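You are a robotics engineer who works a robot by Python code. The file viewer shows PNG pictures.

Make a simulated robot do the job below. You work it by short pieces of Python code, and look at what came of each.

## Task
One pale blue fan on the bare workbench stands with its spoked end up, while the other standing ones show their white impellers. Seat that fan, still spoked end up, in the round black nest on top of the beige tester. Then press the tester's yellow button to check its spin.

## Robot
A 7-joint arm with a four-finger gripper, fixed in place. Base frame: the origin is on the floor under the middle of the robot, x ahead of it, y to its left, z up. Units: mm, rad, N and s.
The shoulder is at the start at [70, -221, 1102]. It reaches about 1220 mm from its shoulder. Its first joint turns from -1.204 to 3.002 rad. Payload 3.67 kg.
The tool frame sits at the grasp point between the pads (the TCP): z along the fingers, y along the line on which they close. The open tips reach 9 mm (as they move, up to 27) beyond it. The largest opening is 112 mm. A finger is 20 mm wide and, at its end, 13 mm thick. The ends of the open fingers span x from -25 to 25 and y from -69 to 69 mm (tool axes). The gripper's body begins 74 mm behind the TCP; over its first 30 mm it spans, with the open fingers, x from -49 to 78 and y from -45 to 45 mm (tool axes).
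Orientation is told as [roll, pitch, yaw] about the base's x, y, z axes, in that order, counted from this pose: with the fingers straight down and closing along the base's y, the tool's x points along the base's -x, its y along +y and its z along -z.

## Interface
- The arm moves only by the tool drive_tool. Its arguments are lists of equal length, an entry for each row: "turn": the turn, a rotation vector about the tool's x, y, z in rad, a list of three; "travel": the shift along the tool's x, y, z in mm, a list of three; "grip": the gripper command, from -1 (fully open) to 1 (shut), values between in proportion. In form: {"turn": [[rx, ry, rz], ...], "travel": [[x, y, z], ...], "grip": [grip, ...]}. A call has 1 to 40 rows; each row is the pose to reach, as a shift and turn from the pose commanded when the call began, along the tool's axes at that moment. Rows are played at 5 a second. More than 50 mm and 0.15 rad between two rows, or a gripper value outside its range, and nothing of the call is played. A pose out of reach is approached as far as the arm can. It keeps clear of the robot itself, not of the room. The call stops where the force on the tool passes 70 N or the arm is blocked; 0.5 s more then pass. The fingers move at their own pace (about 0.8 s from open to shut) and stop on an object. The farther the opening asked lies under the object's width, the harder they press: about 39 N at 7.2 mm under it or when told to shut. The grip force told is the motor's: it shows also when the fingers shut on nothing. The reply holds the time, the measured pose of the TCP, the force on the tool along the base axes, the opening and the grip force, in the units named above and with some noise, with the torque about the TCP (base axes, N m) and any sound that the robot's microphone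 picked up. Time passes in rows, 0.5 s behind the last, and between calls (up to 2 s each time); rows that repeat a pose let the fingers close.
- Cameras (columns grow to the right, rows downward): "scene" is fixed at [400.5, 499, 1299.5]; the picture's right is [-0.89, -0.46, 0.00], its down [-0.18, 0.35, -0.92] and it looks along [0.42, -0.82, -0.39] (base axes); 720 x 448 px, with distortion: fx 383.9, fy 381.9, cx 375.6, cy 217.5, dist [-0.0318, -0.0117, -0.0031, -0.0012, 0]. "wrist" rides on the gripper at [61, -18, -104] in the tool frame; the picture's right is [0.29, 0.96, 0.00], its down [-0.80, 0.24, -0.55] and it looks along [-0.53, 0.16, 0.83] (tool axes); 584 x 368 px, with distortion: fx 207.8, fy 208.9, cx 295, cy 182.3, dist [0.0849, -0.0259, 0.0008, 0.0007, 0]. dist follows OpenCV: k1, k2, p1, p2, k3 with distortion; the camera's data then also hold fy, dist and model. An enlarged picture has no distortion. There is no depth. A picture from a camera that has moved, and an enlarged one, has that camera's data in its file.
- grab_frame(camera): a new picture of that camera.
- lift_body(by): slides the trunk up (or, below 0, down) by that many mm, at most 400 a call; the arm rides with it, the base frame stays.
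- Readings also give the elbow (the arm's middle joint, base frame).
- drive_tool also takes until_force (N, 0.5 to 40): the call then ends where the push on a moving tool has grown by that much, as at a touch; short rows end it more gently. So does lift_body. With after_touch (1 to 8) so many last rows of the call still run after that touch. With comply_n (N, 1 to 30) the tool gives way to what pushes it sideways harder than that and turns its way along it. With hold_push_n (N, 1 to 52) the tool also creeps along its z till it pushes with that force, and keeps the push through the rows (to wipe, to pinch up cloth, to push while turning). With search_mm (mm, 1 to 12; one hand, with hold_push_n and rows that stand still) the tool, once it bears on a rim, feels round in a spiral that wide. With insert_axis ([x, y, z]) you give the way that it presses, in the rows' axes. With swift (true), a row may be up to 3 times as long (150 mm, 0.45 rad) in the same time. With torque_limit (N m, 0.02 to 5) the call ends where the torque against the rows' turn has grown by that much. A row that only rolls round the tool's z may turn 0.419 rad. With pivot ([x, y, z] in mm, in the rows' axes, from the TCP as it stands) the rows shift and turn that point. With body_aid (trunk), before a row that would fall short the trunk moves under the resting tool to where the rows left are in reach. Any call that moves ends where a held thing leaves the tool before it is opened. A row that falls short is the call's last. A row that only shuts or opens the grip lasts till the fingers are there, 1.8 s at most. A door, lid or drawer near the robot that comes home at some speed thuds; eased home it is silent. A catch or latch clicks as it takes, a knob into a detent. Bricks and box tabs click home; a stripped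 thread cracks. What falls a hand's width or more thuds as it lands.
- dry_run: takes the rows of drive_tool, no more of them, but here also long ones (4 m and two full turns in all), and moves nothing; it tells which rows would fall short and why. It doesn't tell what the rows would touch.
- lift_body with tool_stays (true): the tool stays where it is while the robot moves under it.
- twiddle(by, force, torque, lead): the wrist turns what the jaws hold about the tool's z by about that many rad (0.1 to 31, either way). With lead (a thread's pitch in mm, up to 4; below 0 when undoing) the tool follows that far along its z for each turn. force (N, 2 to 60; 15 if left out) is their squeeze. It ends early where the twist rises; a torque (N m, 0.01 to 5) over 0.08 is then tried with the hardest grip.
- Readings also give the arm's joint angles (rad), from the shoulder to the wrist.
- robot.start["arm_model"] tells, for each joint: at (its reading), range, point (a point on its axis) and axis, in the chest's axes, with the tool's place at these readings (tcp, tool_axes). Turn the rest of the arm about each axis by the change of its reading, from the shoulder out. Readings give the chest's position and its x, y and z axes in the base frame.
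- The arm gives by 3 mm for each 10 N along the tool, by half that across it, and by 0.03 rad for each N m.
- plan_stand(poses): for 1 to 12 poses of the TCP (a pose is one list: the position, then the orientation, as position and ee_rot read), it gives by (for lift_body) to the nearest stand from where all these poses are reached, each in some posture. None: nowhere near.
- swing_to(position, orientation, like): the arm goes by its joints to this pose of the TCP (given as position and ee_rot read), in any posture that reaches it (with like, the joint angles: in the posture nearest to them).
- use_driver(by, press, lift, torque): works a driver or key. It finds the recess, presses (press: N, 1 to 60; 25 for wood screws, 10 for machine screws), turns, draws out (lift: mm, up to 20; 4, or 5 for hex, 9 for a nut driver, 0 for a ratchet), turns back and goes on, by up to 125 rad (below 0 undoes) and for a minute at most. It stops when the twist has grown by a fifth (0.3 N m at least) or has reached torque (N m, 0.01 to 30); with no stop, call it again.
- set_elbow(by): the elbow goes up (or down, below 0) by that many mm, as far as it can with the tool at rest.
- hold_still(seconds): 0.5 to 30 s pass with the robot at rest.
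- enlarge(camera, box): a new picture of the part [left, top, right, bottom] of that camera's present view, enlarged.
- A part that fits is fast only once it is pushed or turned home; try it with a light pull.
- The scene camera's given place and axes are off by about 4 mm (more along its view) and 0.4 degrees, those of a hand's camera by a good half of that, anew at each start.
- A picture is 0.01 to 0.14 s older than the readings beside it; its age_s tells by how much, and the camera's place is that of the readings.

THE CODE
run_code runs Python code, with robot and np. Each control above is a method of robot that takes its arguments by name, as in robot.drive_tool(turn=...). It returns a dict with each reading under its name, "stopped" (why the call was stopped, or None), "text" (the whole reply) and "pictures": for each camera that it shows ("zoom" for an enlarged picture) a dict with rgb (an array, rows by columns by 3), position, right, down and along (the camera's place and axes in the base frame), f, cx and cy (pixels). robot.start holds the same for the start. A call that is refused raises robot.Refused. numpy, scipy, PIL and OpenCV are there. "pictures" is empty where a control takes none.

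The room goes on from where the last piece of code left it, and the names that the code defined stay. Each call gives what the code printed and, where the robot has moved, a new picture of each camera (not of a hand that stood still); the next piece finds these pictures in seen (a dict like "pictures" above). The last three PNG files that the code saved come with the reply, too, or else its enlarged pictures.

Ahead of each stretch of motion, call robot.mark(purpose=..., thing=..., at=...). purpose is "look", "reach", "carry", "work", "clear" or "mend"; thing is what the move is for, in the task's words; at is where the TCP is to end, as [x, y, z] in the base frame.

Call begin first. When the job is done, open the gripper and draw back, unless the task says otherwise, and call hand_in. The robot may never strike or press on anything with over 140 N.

Request:
begin()

```text
The code runs in /workdir/runs/start0.
time_s: 0.0
position: [427.7, -596.4, 1031.1]
ee_rot: [0.001, 0.0, 0.001]
wrist_force: [0.5, 0.3, -0.4]
moment: [-0.01, -0.03, -0.04]
opening: 112.0
gripper_force: 0.1
joint angles: [2.854, 0.11, -0.857, 2.154, 0.223, -0.728, -1.021]
elbow: [240.8, -305.6, 1587.3]
trunk travel left (down, up): [-550.0, 290.0]
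chest position: [0.4, -0.6, 1102.2]
chest axes: [[1.0, 0.0002, -0.0001], [-0.0002, 1.0, 0.0005], [0.0001, -0.0005, 1.0]]
at 0 s; pictures: scene, wrist
```

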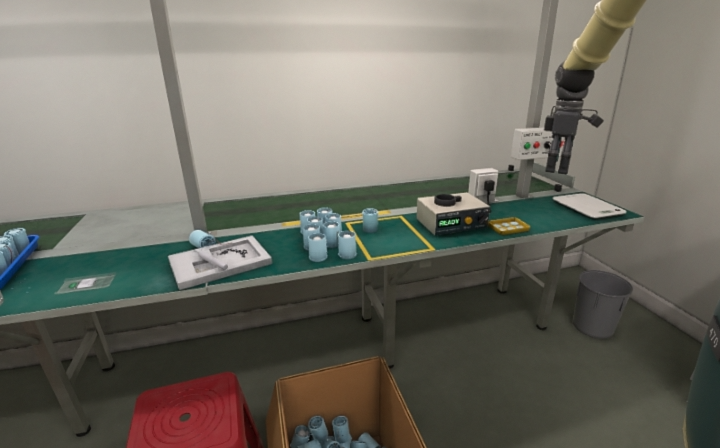

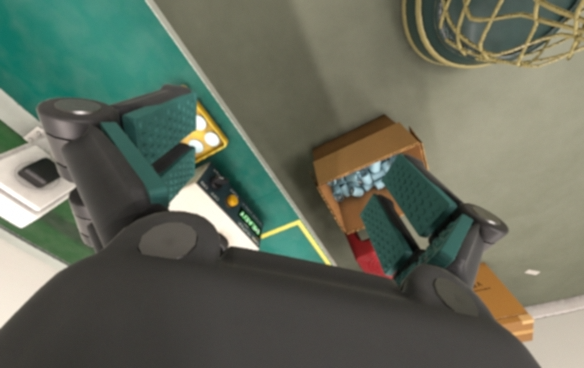

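```python
from PIL import Image
import cv2
print(robot.start.keys())
print(robot.start['arm_model'])
for k,v in robot.start['pictures'].items():
    print(k,{a:b for a,b in v.items() if a!='rgb'})
z1=robot.enlarge(camera='scene',box=[280,185,400,275])
z2=robot.enlarge(camera='scene',box=[400,165,540,255])
for z in (z1,z2):
    print({a:b for a,b in z['pictures']['zoom'].items() if a!='rgb'}, z['pictures']['zoom']['rgb'].shape)
```

```text
dict_keys(['stopped', 'text', 'time_s', 'position', 'ee_rot', 'wrist_force', 'moment', 'opening', 'gripper_force', 'joint angles', 'elbow', 'trunk travel left (down, up)', 'chest position', 'chest axes', 'pictures', 'arm_model'])
{'at': [2.85344, 0.10961, -0.85765, 2.15461, 0.22305, -0.72745, -1.02067], 'range': [[-1.15192, 2.96706], [-0.40143, 2.56563], [-2.56563, 2.56563], [0.03491, 2.51327], [-2.86234, 2.86234], [-2.00713, 2.00713], [-3.00197, 3.00197]], 'point': [[69.9, -135.7, 0.2], [69.9, -221.0, 0.2], [113.9, -238.0, 148.9], [238.8, -305.1, 486.1], [313.1, -410.7, 395.2], [426.7, -595.9, 151.6], [426.7, -595.9, 96.6]], 'axis': [[0.0, -1.0, 0.0005], [0.9588, -0.0001, -0.2841], [0.2824, -0.1089, 0.9531], [0.7455, 0.6502, -0.1466], [0.3481, -0.5674, -0.7463], [-0.8527, -0.5224, -0.0006], [0.001, -0.0005, -1.0]], 'slides': [False, False, False, False, False, False, False], 'tcp': [426.9, -596.0, -69.9], 'tool_axes': [[-1.0, 0.0006, -0.001], [0.0006, 1.0, -0.0005], [0.001, -0.0005, -1.0]]}
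scene {'position': array([ 400.5,  499. , 1299.5]), 'right': array([-0.8891, -0.4576,  0.    ]), 'down': array([-0.1781,  0.346 , -0.9212]), 'along': array([ 0.4216, -0.819 , -0.3892]), 'f': 383.9, 'cx': 375.6, 'cy': 217.5, 'fy': 381.9, 'dist': array([-0.0318, -0.0117, -0.0031, -0.0012,  0.    ]), 'model': 'radial', 'age_s': 0.101}
wrist {'position': array([ 366. , -613.5, 1134. ]), 'right': array([-2.877e-01,  9.577e-01,  3.000e-04]), 'down': array([0.7967, 0.2391, 0.5551]), 'along': array([ 0.5316,  0.1599, -0.8317]), 'f': 207.8, 'cx': 295.0, 'cy': 182.3, 'fy': 208.9, 'dist': array([ 0.0849, -0.0259,  0.0008,  0.0007,  0.    ]), 'model': 'radial', 'age_s': 0.041}
{'position': array([ 400.5,  499. , 1299.5]), 'right': array([-0.8891, -0.4576,  0.    ]), 'down': array([-0.1781,  0.346 , -0.9212]), 'along': array([ 0.4216, -0.819 , -0.3892]), 'f': 1903.2, 'cx': 537.0, 'cy': 162.0, 'age_s': 0.101} (450, 720, 3)
{'position': array([ 400.5,  499. , 1299.5]), 'right': array([-0.8891, -0.4576,  0.    ]), 'down': array([-0.1781,  0.346 , -0.9212]), 'along': array([ 0.4216, -0.819 , -0.3892]), 'f': 1893.6, 'cx': -109.3, 'cy': 261.1, 'age_s': 0.101} (450, 720, 3)
at 0 s; pictures: 002_zoom.png, 003_zoom.png
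```

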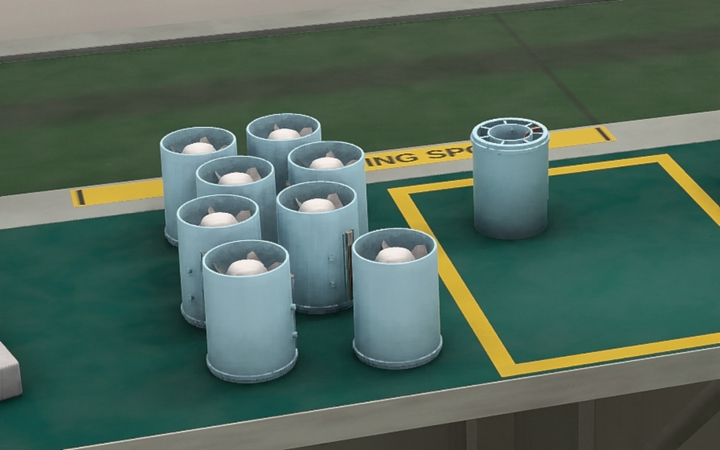

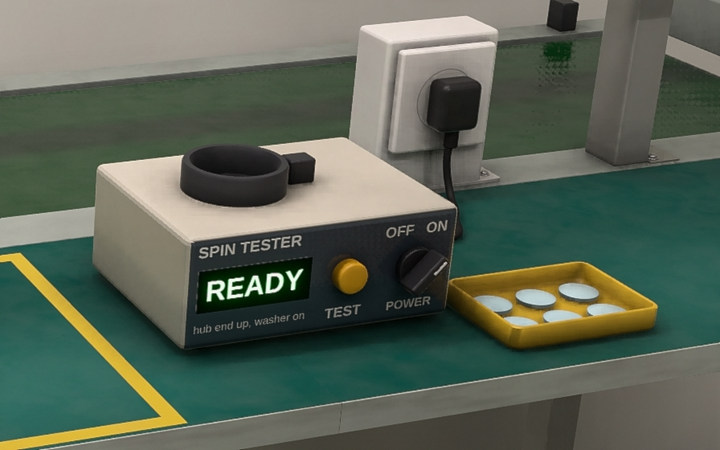

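```python
za=robot.enlarge(camera='scene',box=[340,195,400,245])
zb=robot.enlarge(camera='scene',box=[412,185,496,241])
zc=robot.enlarge(camera='wrist',box=[150,130,350,280])
for z in (za,zb,zc):
    print({a:b for a,b in z['pictures']['zoom'].items() if a!='rgb'}, z['pictures']['zoom']['rgb'].shape)
```

```text
{'position': array([ 400.5,  499. , 1299.5]), 'right': array([-0.8891, -0.4576,  0.    ]), 'down': array([-0.1781,  0.346 , -0.9212]), 'along': array([ 0.4216, -0.819 , -0.3892]), 'f': 3435.3, 'cx': 409.9, 'cy': 202.3, 'age_s': 0.101} (450, 720, 3)
{'position': array([ 400.5,  499. , 1299.5]), 'right': array([-0.8891, -0.4576,  0.    ]), 'down': array([-0.1781,  0.346 , -0.9212]), 'along': array([ 0.4216, -0.819 , -0.3892]), 'f': 3056.8, 'cx': -267.0, 'cy': 260.3, 'age_s': 0.101} (450, 720, 3)
{'position': array([ 366. , -613.5, 1134. ]), 'right': array([-2.877e-01,  9.577e-01,  3.000e-04]), 'down': array([0.7967, 0.2391, 0.5551]), 'along': array([ 0.5316,  0.1599, -0.8317]), 'f': 526.7, 'cx': 400.8, 'cy': 130.7, 'age_s': 0.041} (372, 584, 3)
at 0 s; pictures: 004_zoom.png, 005_zoom.png, 006_zoom.png
```

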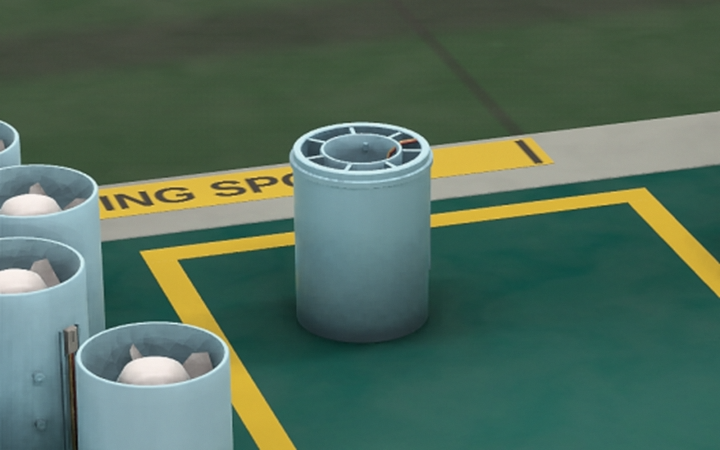

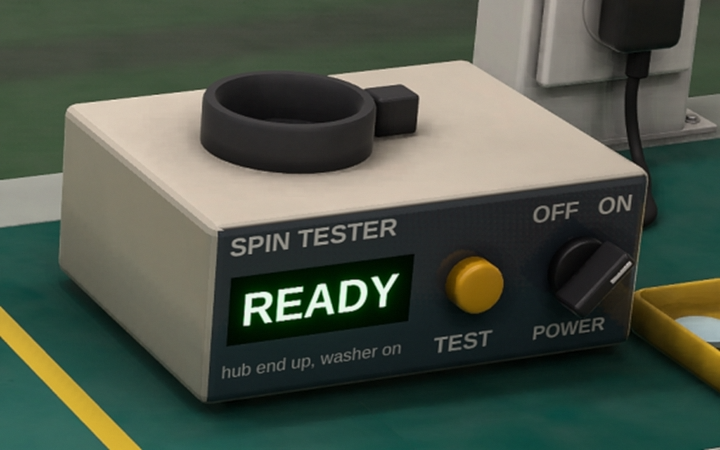

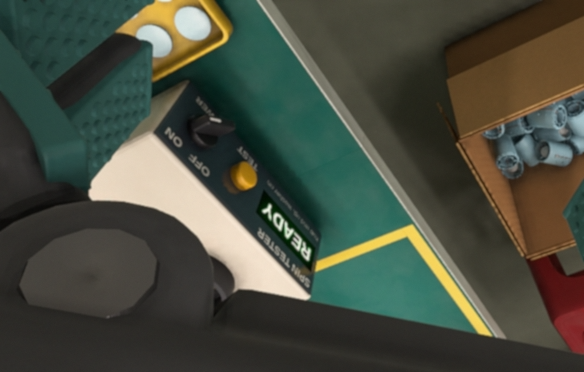

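```python
def ray(p,u,v):
    if 'dist' in p:
        K=np.array([[p['f'],0,p['cx']],[0,p.get('fy',p['f']),p['cy']],[0,0,1]])
        x,y=cv2.undistortPoints(np.array([[[u,v]]],float),K,np.array(p['dist']))[0,0]
    else:
        x=(u-p['cx'])/p['f']; y=(v-p['cy'])/p['f']
    d=x*p['right']+y*p['down']+p['along']
    return np.array(p['position']),d/np.linalg.norm(d)
def tri(*rs):
    A=np.zeros((3,3));b=np.zeros(3)
    for o,d in rs:
        M=np.eye(3)-np.outer(d,d);A+=M;b+=M@o
    X=np.linalg.solve(A,b)
    return X,[round(float(np.linalg.norm(np.cross(X-o,d))),1) for o,d in rs]
def onz(r,z):
    o,d=r; return o+d*(z-o[2])/d[2]
def proj(p,X):
    X=np.atleast_2d(X)-p['position']
    c=np.stack([X@p['right'],X@p['down'],X@p['along']],1)
    if 'dist' in p:
        K=np.array([[p['f'],0,p['cx']],[0,p.get('fy',p['f']),p['cy']],[0,0,1]])
        return cv2.projectPoints(c,np.zeros(3),np.zeros(3),K,np.array(p['dist']))[0][:,0]
    return np.stack([c[:,0]/c[:,2]*p['f']+p['cx'],c[:,1]/c[:,2]*p['f']+p['cy']],1)
np.set_printoptions(precision=1,suppress=True)
Z1,Z2,ZA,ZB,ZC=[z['pictures']['zoom'] for z in (z1,z2,za,zb,zc)]
print('button',tri(ray(ZB,478,287),ray(ZC,245,176)))
print('top FL',tri(ray(ZB,217,230),ray(ZC,309,299)))
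print('bot FL',tri(ray(ZB,208,403),ray(ZC,322,222)))
print('top FR',tri(ray(ZB,647,174),ray(ZC,155,130)))
print('bot FR',tri(ray(ZB,631,340),ray(ZC,190,80)))
print('yellow corner',tri(ray(Z2,187,422),ray(ZC,413,225)))
print('yellow corner in',tri(ray(Z2,160,416),ray(ZC,408,236)))
Image.fromarray(ZC['rgb']).resize((584*2,372*2),Image.LANCZOS).save('a.png')
```

```text
button (array([ 653.9, -656.7,  804.5]), [0.0, 0.0])
top FL (array([ 741.9, -582.3,  840.1]), [0.2, 0.2])
bot FL (array([ 737.4, -584.3,  759.3]), [6.0, 6.0])
top FR (array([ 601.4, -714.9,  841.8]), [1.6, 1.6])
bot FR (array([ 601. , -715.2,  768.4]), [0.3, 0.3])
yellow corner (array([ 709.6, -498. ,  757.9]), [0.6, 0.6])
yellow corner in (array([ 726.6, -498. ,  757.4]), [1.2, 1.2])
at 0 s; pictures: a.png
```

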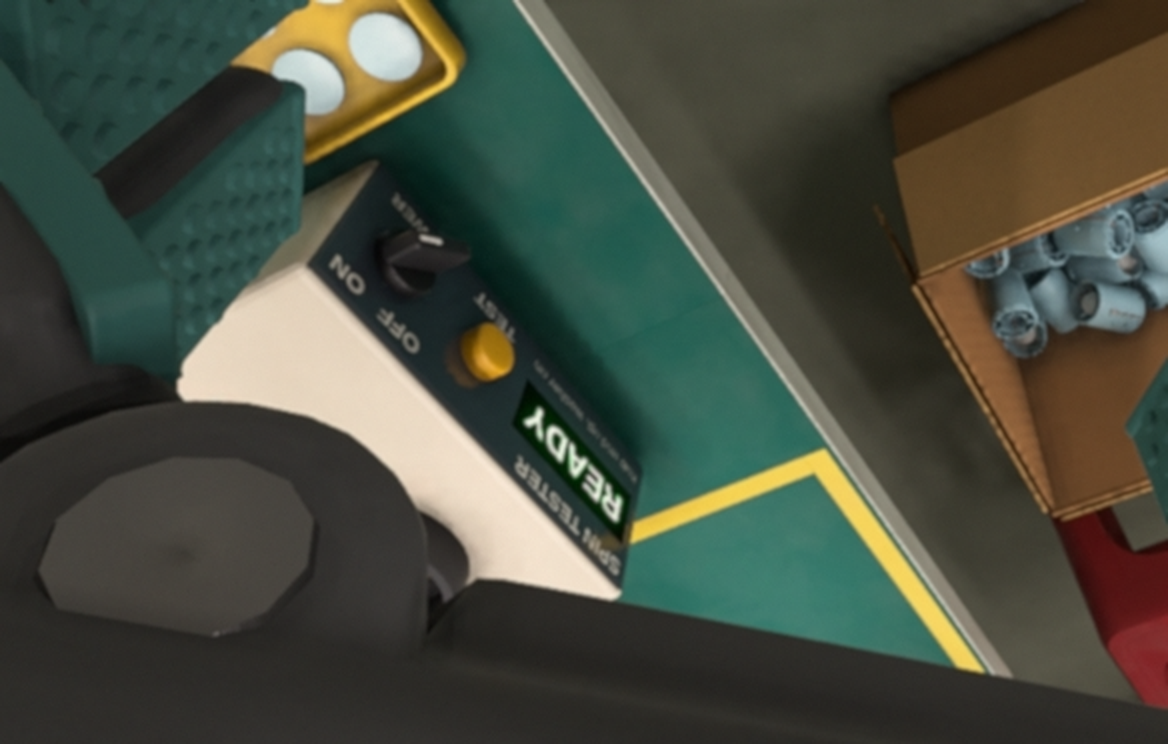

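```python
Image.fromarray(ZA['rgb'][100:360,260:470]).resize((210*4,260*4),Image.LANCZOS).save('a.png')
g=ZB['rgb'][50:200,180:440].astype(float)/255
Image.fromarray((g**0.55*255).astype(np.uint8)).resize((260*4,150*4),Image.LANCZOS).save('b.png')
for z in (755,758,762):
    print(z,'fan bottom front',onz(ray(ZA,363,343),z),'L',onz(ray(ZA,297,314),z),'R',onz(ray(ZA,429,314),z))
for z in (838,841,844):
    print(z,'nest bottom front',onz(ray(ZB,288,174),z),'L',onz(ray(ZB,201,143),z),'R',onz(ray(ZB,375,147),z))
    print('  top corners',[onz(ray(ZB,*p),z) for p in [(217,230),(647,174),(466,60),(66,105)]])
print('bench edge',onz(ray(Z2,0,448),758),onz(ray(Z2,719,347),758))
```

```text
755 fan bottom front [ 944.4 -519.5  755. ] L [ 978.6 -530.8  755. ] R [ 934.2 -553.6  755. ]
758 fan bottom front [ 941.4 -513.9  758. ] L [ 975.4 -525.1  758. ] R [ 931.3 -547.8  758. ]
762 fan bottom front [ 937.4 -506.4  762. ] L [ 971.2 -517.5  762. ] R [ 927.4 -540.1  762. ]
838 nest bottom front [ 737.5 -659.7  838. ] L [ 781.7 -677.8  838. ] R [ 714.4 -707.1  838. ]
  top corners [array([ 743.6, -587.6,  838. ]), array([ 604.8, -728. ,  838. ]), array([ 709.4, -836.2,  838. ]), array([ 850.4, -695.8,  838. ])]
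841 nest bottom front [ 735.3 -652.1  841. ] L [ 779.3 -670.2  841. ] R [ 712.3 -699.3  841. ]
  top corners [array([ 741.4, -580.6,  841. ]), array([ 603.5, -720. ,  841. ]), array([ 707.3, -827.5,  841. ]), array([ 847.5, -688. ,  841. ])]
844 nest bottom front [ 733.1 -644.6  844. ] L [ 776.8 -662.5  844. ] R [ 710.3 -691.4  844. ]
  top corners [array([ 739.2, -573.5,  844. ]), array([ 602.1, -712. ,  844. ]), array([ 705.3, -818.9,  844. ]), array([ 844.6, -680.2,  844. ])]
bench edge [ 798.3 -416.   758. ] [ 431.4 -761.8  758. ]
at 0 s; pictures: a.png, b.png
```

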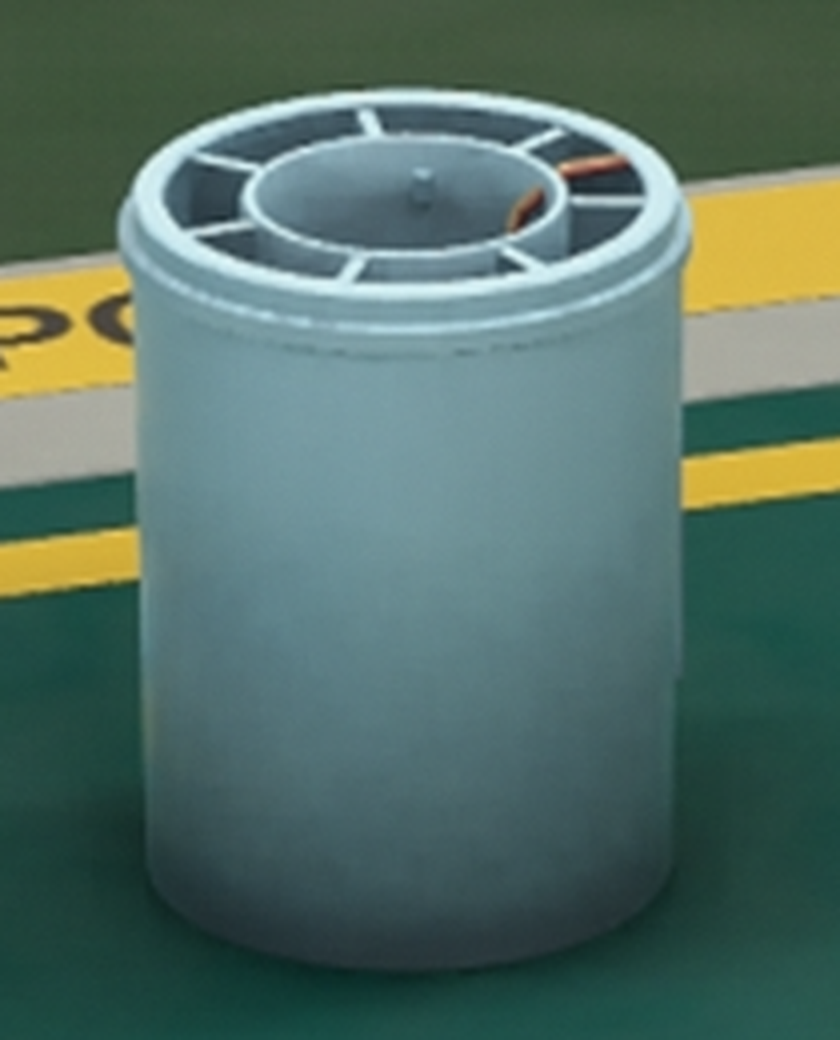

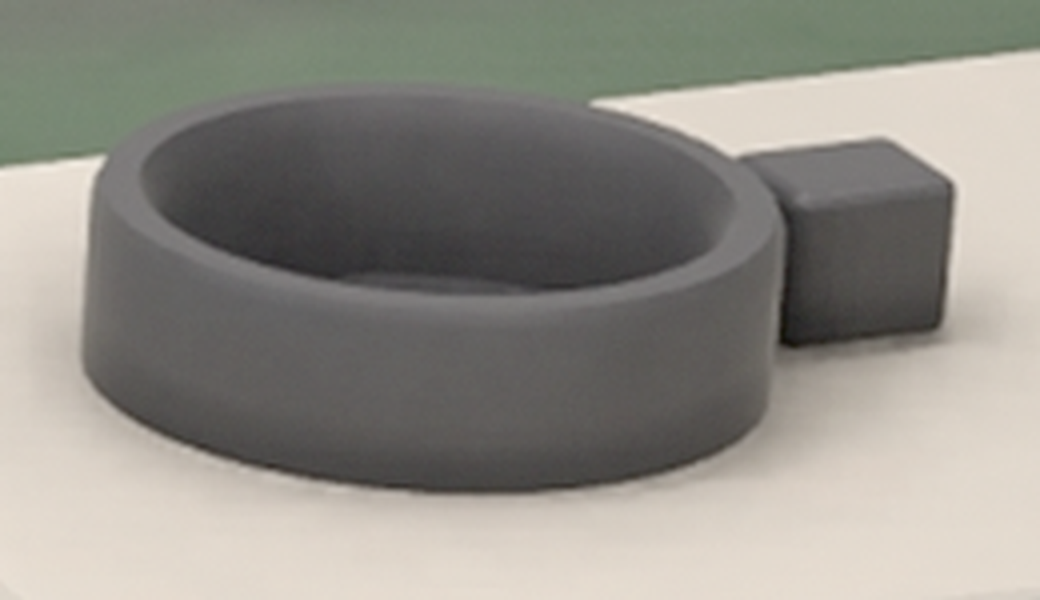

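```python
from scipy.optimize import least_squares
def fitcirc(p,pts,z):
    P=np.array([onz(ray(p,*q),z)[:2] for q in pts])
    f=lambda c: np.linalg.norm(P-c[:2],axis=1)-c[2]
    r=least_squares(f,[*P.mean(0),25]); return r.x,np.abs(r.fun).max()
A=lambda pts:[(260+(u+.5)/4-.5,100+(v+.5)/4-.5) for u,v in pts]
B=lambda pts:[(180+(u+.5)/4-.5,50+(v+.5)/4-.5) for u,v in pts]
fb=A([(147,865),(200,925),(300,960),(410,971),(520,958),(620,918),(674,858)])
ft=A([(133,195),(200,128),(300,97),(405,88),(520,100),(620,135),(678,200),(620,262),(520,289),(405,299),(290,288),(190,258)])
print('fan bottom',fitcirc(ZA,fb,758))
for z in (820,824,826,828,830): print('fan top',z,fitcirc(ZA,ft,z))
nb=B([(84,360),(130,415),(250,463),(400,488),(500,491),(620,480),(720,450),(768,405)])
nt=B([(98,185),(150,122),(260,92),(380,82),(500,90),(620,112),(730,160),(782,215),(730,272),(620,305),(500,315),(380,308),(250,283),(140,238)])
ni=B([(141,180),(200,125),(300,102),(400,97),(520,105),(640,133),(735,200),(690,258),(600,285),(480,294),(360,285),(240,257),(170,220)])
print('nest bottom',fitcirc(ZB,nb,841))
for z in (856,859,861,863,865): print('nest top',z,fitcirc(ZB,nt,z),fitcirc(ZB,ni,z))
zd=robot.enlarge(camera='scene',box=[295,200,365,265])
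zd=robot.enlarge(camera='scene',box=[500,0,660,200])
```

```text
fan bottom (array([ 953.8, -536.3,   24.6]), np.float64(0.6127370025912384))
fan top 820 (array([ 960. , -548.1,   25.7]), np.float64(1.0394505177547977))
fan top 824 (array([ 955.3, -539.4,   25.5]), np.float64(1.0307793978373887))
fan top 826 (array([ 953. , -535. ,   25.4]), np.float64(1.0264438377219278))
fan top 828 (array([ 950.7, -530.7,   25.3]), np.float64(1.0221082777067956))
fan top 830 (array([ 948.3, -526.3,   25.2]), np.float64(1.0177727175787865))
nest bottom (array([ 747.8, -688.1,   36. ]), np.float64(0.07868908794313967))
nest top 856 (array([ 751.4, -700.1,   36. ]), np.float64(0.6991694443224645)) (array([ 751.5, -701.1,   31. ]), np.float64(0.3824541971425184))
nest top 859 (array([ 749.1, -692. ,   35.7]), np.float64(0.6944400005247289)) (array([ 749.2, -692.9,   30.8]), np.float64(0.3798671337852646))
nest top 861 (array([ 747.5, -686.6,   35.6]), np.float64(0.6912870380264948)) (array([ 747.6, -687.5,   30.7]), np.float64(0.37814242493834627))
nest top 863 (array([ 745.9, -681.2,   35.4]), np.float64(0.6881340754396987)) (array([ 746. , -682.1,   30.5]), np.float64(0.3764177160214466))
nest top 865 (array([ 744.3, -675.8,   35.3]), np.float64(0.6849811128530945)) (array([ 744.4, -676.7,   30.4]), np.float64(0.3746930071583279))
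at 0 s; pictures: 007_zoom.png, 008_zoom.png
```

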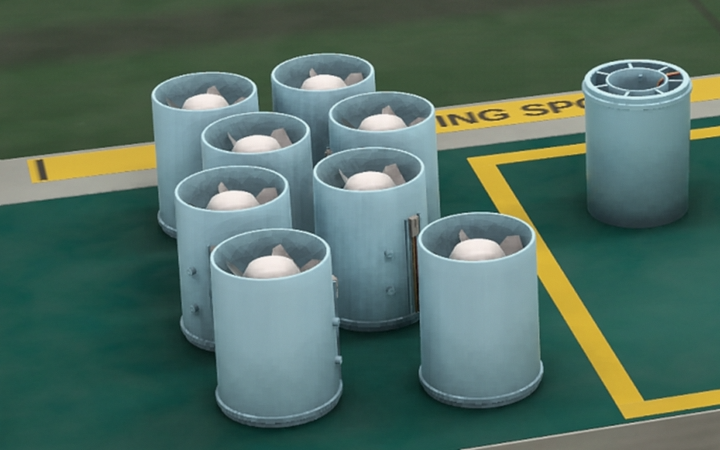

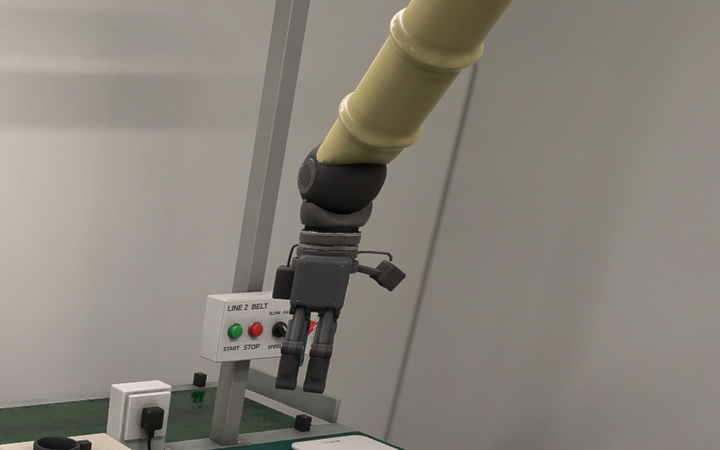

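```python
from scipy.spatial.transform import Rotation as Rot, Slerp
R0=np.diag([-1.,1,-1])
def Rof(rpy): return Rot.from_euler('xyz',rpy).as_matrix()@R0
def rpyof(R): return Rot.from_matrix(R@R0.T).as_euler('xyz')
for q in [(395,245),(326,155),(316,196),(284,127)]: print('nb',onz(ray(Z1,*q),825.5))
w=onz(ray(ZA,*A([(628,160)])[0]),824.5); print('wire dir',np.degrees(np.arctan2(w[1]+537,w[0]-954)))
cmd=dict(p=np.array(robot.start['position'],float),R=Rof(robot.start['ee_rot']))
def rows(poses,grips,c=None):
    c=c or cmd
    return dict(turn=[Rot.from_matrix(c['R'].T@R).as_rotvec().tolist() for p,R in poses],
                travel=[(c['R'].T@(np.array(p)-c['p'])).tolist() for p,R in poses],grip=[float(g) for g in grips])
W0=robot.start['pictures']['wrist']
Rs=Rof(robot.start['ee_rot']); ps=np.array(robot.start['position'])
camT=dict(position=Rs.T@(W0['position']-ps),right=Rs.T@W0['right'],down=Rs.T@W0['down'],along=Rs.T@W0['along'])
def camat(p,R):
    c=dict(W0); c['position']=p+R@camT['position']
    for k in('right','down','along'): c[k]=R@camT[k]
    return c
def circ(c,r,z,n=40):
    t=np.linspace(0,2*np.pi,n); return np.stack([c[0]+r*np.cos(t),c[1]+r*np.sin(t),np.full(n,z)],1)
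def draw(img,p,curves,s=1,col=(255,0,0)):
    for C in curves:
        q=(proj(p,C)+.5)*s-.5
        cv2.polylines(img,[np.round(q*16).astype(np.int32)],False,col,1,cv2.LINE_AA,4)
    return img
fan=np.array([953.8,-536.3]); nest=np.array([747.8,-688.1])
ims=[]
for p,yaw in [((740,-575,1005),-55),((800,-565,990),-65),((850,-555,970),-72),((945,-538,890),-82)]:
    R=Rof([0,0,np.radians(yaw)]); c=camat(np.array(p,float),R)
    ims.append(draw(W0['rgb'].copy(),c,[circ(fan,25,758),circ(fan,25,826),circ(nest,36,841),circ(nest,31,861)]))
Image.fromarray(np.vstack([np.hstack(ims[:2]),np.hstack(ims[2:])])).save('a.png')
for yaw in (-82,30):
    R=Rof([0,0,np.radians(yaw)])
    P=[((800,-565,990),Rof([0,0,np.radians(yaw*.8)])),((954,-536,880),R),((954,-536,808),R),((954,-536,940),R),((748,-688,940),R),((748,-688,893),R)]
    print(robot.dry_run(**rows(P,[0]*len(P)))['text'])
```

```text
nb [ 930.6 -350.8  825.5]
nb [1040.4 -446.4  825.5]
nb [1010.  -388.7  825.5]
nb [1092.  -474.5  825.5]
wire dir -127.71949623135906
every row is in reach
every row is in reach
at 0 s; pictures: scene, wrist, a.png
```

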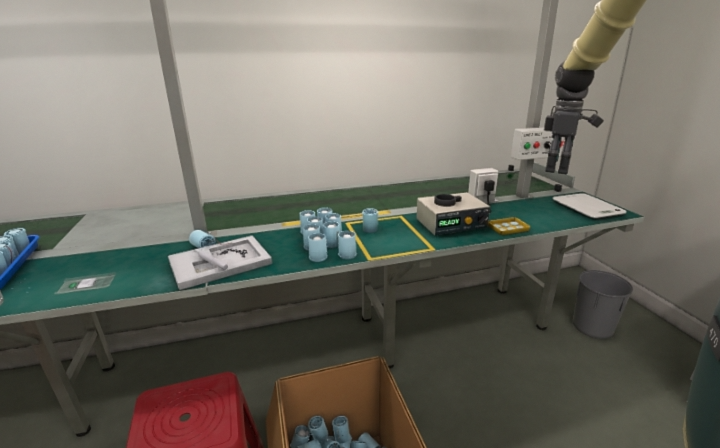

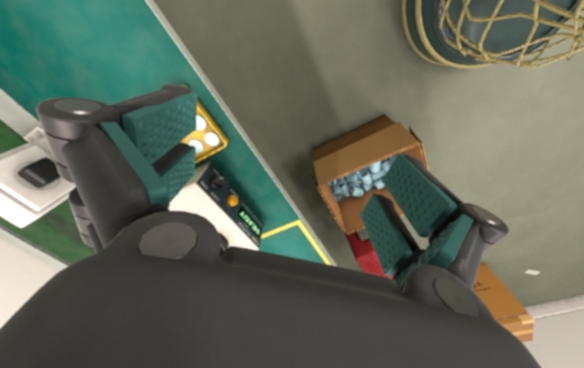

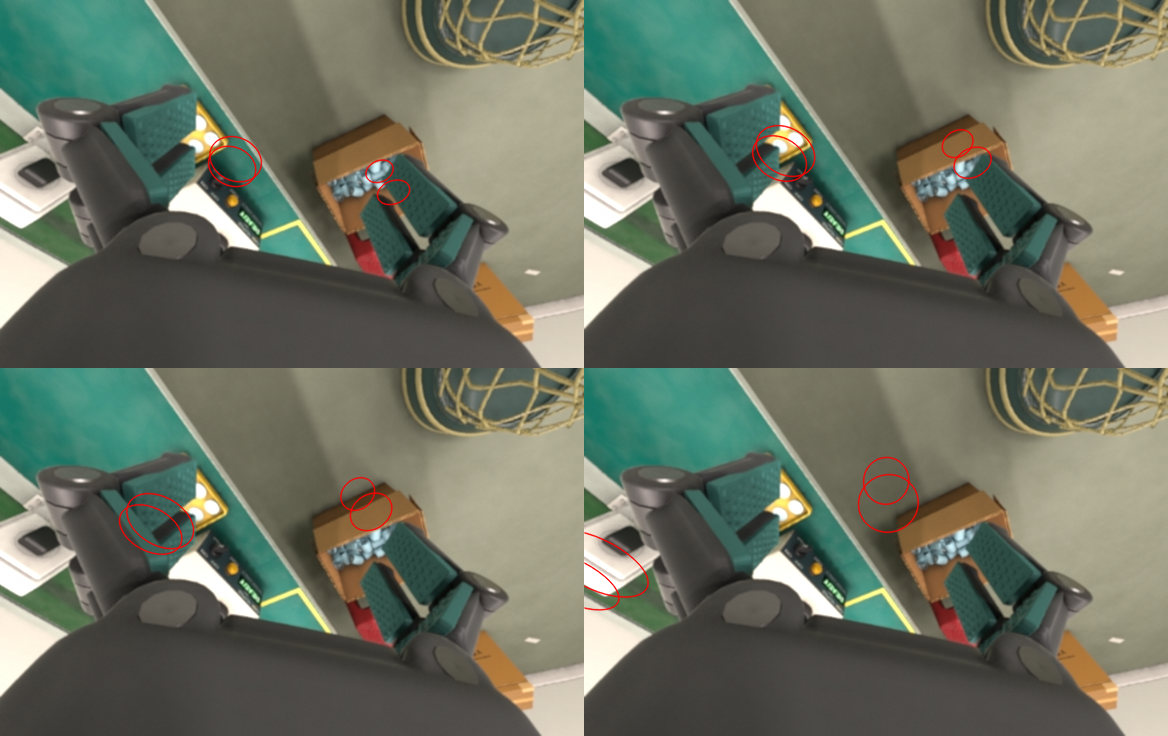

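```python
from scipy.interpolate import PchipInterpolator
def path(pts,R1,g0,g1,n,c=None,ease=True,rot_span=(0,1),g_span=(0,1),bez=False):
    c=c or cmd
    P=np.array([c['p']]+[np.array(p,float) for p in pts])
    tt=np.linspace(0,1,400)
    if bez:
        from math import comb
        m=len(P)-1; C=sum(comb(m,i)*((1-tt)**(m-i)*tt**i)[:,None]*P[i] for i in range(m+1))
    else:
        s=np.r_[0,np.cumsum(np.linalg.norm(np.diff(P,axis=0),axis=1))]; C=PchipInterpolator(s/s[-1],P)(tt)
    L=np.r_[0,np.cumsum(np.linalg.norm(np.diff(C,axis=0),axis=1))]; L/=L[-1]
    t=np.arange(1,n+1)/n
    u=0.35*t+0.65*(3*t**2-2*t**3) if ease else t
    sl=Slerp([0,1],Rot.from_matrix([c['R'],R1]))
    sp=lambda x,s: float(np.clip((x-s[0])/(s[1]-s[0]),0,1))
    poses=[(np.array([np.interp(x,L,C[:,k]) for k in range(3)]),sl(sp(x,rot_span)).as_matrix()) for x in u]
    return poses,[g0+(g1-g0)*sp(x,g_span) for x in u]
def go(poses,grips,**kw):
    r=robot.drive_tool(**rows(poses,grips),**kw)
    if r['stopped']:
        cmd['p']=np.array(r['position'],float); cmd['R']=Rof(r['ee_rot'])
    else:
        cmd['p']=np.array(poses[-1][0],float); cmd['R']=poses[-1][1]
    print(r['text']); return r
yawR=lambda d: Rof([0,0,np.radians(d)])
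robot.mark(purpose='reach',thing='pale blue fan with its spoked end up',at=[954,-536,806])
r1=go(*path([(760,-568,992)],yawR(-68),-1,-1,12))
```

```text
time_s: 3.0
position: [758.6, -568.2, 992.6]
ee_rot: [-0.002, 0.002, -1.188]
wrist_force: [-0.2, 0.6, -1.0]
moment: [0.02, 0.03, -0.03]
opening: 112.0
gripper_force: 0.0
joint angles: [2.257, -0.047, -0.82, 1.504, 0.719, -1.091, 0.23]
elbow: [489.1, -226.6, 1412.2]
joints allow a turn about the tool's z of: [2.967, -4.363]
trunk travel left (down, up): [-550.0, 290.0]
chest position: [-0.1, 0.2, 1101.2]
chest axes: [[1.0, 0.0, -0.0001], [0.0, 1.0, 0.0002], [0.0001, -0.0002, 1.0]]
at 3 s; pictures: scene, wrist
```

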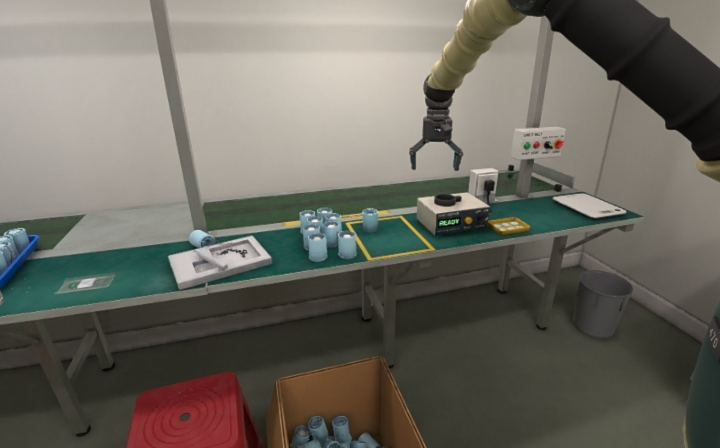

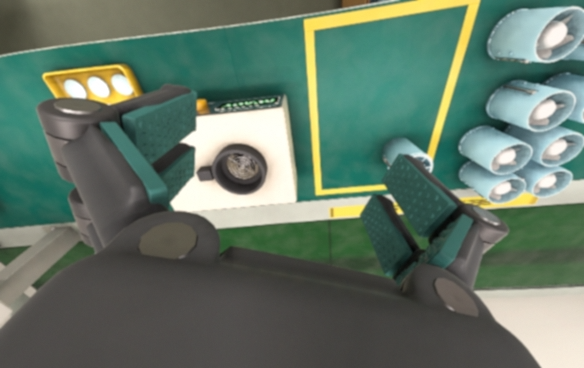

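```python
W1=seen['wrist']
N1=robot.enlarge(camera='wrist',box=[192,136,288,198])['pictures']['zoom']
T1=robot.enlarge(camera='wrist',box=[170,80,330,220])['pictures']['zoom']
F1=robot.enlarge(camera='wrist',box=[360,120,460,190])['pictures']['zoom']
up=lambda p,s: np.array(Image.fromarray(p['rgb']).resize((p['rgb'].shape[1]*s,p['rgb'].shape[0]*s),Image.LANCZOS))
g=(up(N1,2)/255.)**0.7*255
Image.fromarray(draw(g.astype(np.uint8),N1,[circ(nest,36,841),circ(nest,36,861),circ(nest,30.7,861)],2)).save('a.png')
Image.fromarray(up(T1,2)).save('b.png')
Image.fromarray(draw(up(F1,2),F1,[circ(fan,24.6,758),circ(fan,25,825.5)],2)).save('c.png')
```

```text
at 3 s; pictures: a.png, b.png, c.png
```

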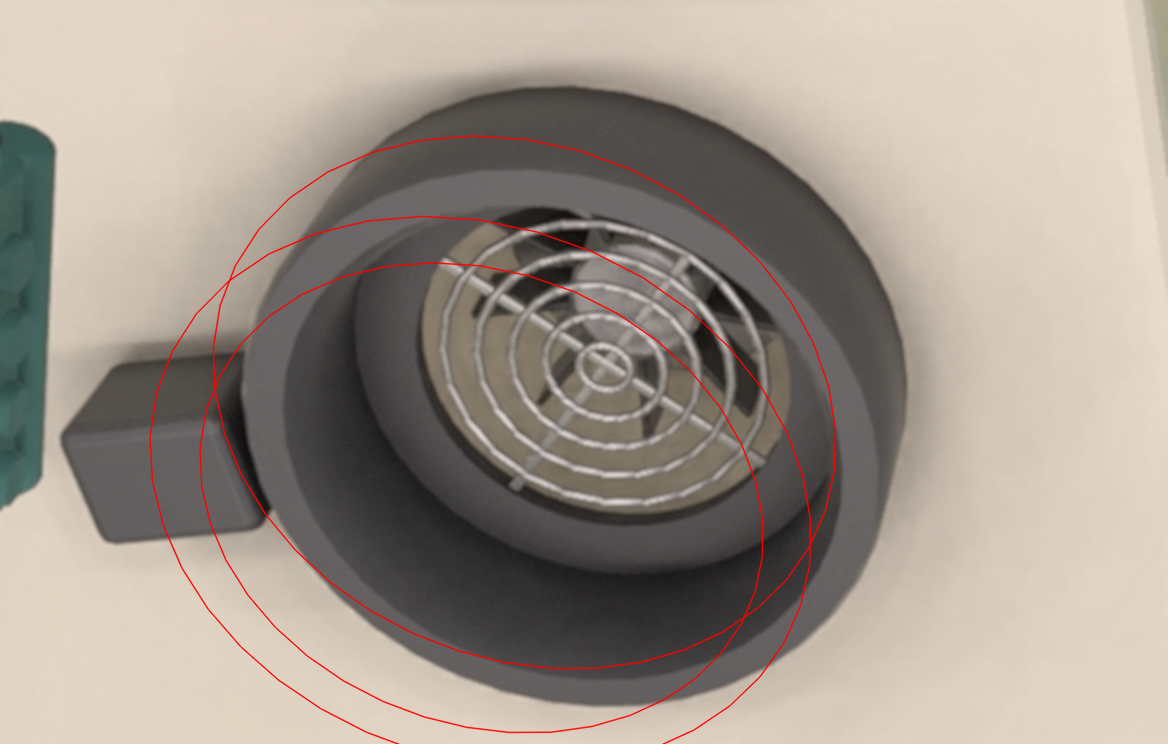

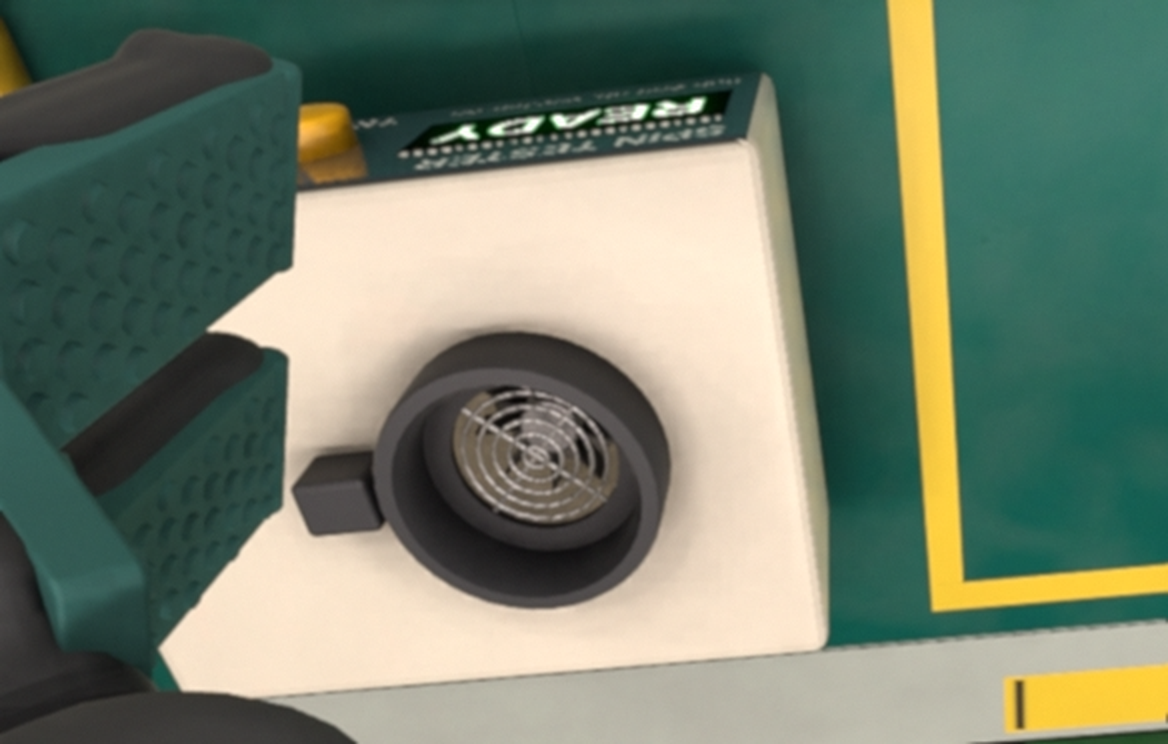

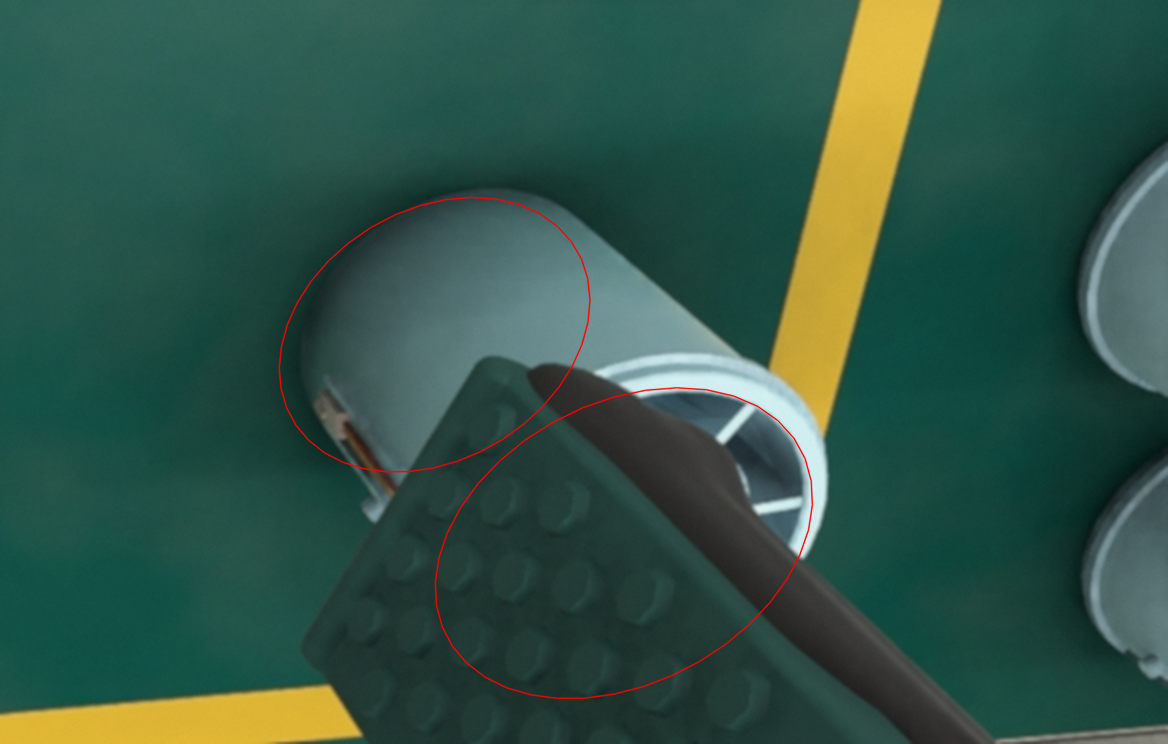

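```python
H=lambda pts,s=2:[((u+.5)/s-.5,(v+.5)/s-.5) for u,v in pts]
n1o=H([(243,392),(275,290),(360,205),(450,174),(530,170),(650,190),(770,260),(850,360),(879,470),(860,570),(790,655),(700,695),(620,706),(500,688),(390,635),(290,540)])
n1i=H([(284,405),(310,315),(390,240),(470,211),(540,207),(640,226),(750,292),(820,380),(842,475),(825,560),(770,625),(690,668),(610,678),(500,660),(400,605),(320,520)])
n1b=H([(400,135),(480,97),(560,86),(660,102),(770,155),(860,245),(907,380)])
n1f=H([(356,325),(375,410),(440,495),(540,556),(640,574),(740,555),(810,505)])
for z in (855,858,861,864): print(z,fitcirc(N1,n1o,z),fitcirc(N1,n1i,z))
for z in (835,838,841,844): print(z,fitcirc(N1,n1b,z),fitcirc(N1,n1f,z),onz(ray(N1,*H([(603,367)])[0]),z))
Y1=robot.enlarge(camera='wrist',box=[280,0,500,210])['pictures']['zoom']
YS=robot.enlarge(camera='scene',box=[335,205,445,270])['pictures']['zoom']
Image.fromarray(up(Y1,2)).save('a.png');Image.fromarray(up(YS,2)).save('b.png');Image.fromarray(up(ZB,2)).save('c.png')
```

```text
855 (array([ 752. , -680.1,   35. ]), np.float64(0.37123838086753835)) (array([ 752.2, -680.1,   30.7]), np.float64(0.4221394293231491))
858 (array([ 751.6, -678. ,   34.6]), np.float64(0.36660176480112483)) (array([ 751.8, -678.1,   30.3]), np.float64(0.41686707995141603))
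861 (array([ 751.2, -676. ,   34.1]), np.float64(0.36196514870529484)) (array([ 751.4, -676. ,   29.9]), np.float64(0.41159473058591445))
864 (array([ 750.8, -674. ,   33.7]), np.float64(0.3573285327106106)) (array([ 751. , -674. ,   29.5]), np.float64(0.4063223812408374))
835 (array([ 752.2, -680.1,   35.5]), np.float64(0.21282940930784378)) (array([ 752.4, -679.8,   29.3]), np.float64(0.18023363418442528)) [ 751.8 -680.1  835. ]
838 (array([ 751.8, -678.2,   35.1]), np.float64(0.21037557293122688)) (array([ 752., -678.,   29.]), np.float64(0.17815561378276357)) [ 751.4 -678.2  838. ]
841 (array([ 751.4, -676.4,   34.7]), np.float64(0.20792173656058566)) (array([ 751.6, -676.1,   28.6]), np.float64(0.1760775933119838)) [ 751.1 -676.4  841. ]
844 (array([ 751.1, -674.5,   34.3]), np.float64(0.2054679001638533)) (array([ 751.3, -674.3,   28.3]), np.float64(0.17399957292115076)) [ 750.7 -674.5  844. ]
at 3 s; pictures: a.png, b.png, c.png
```

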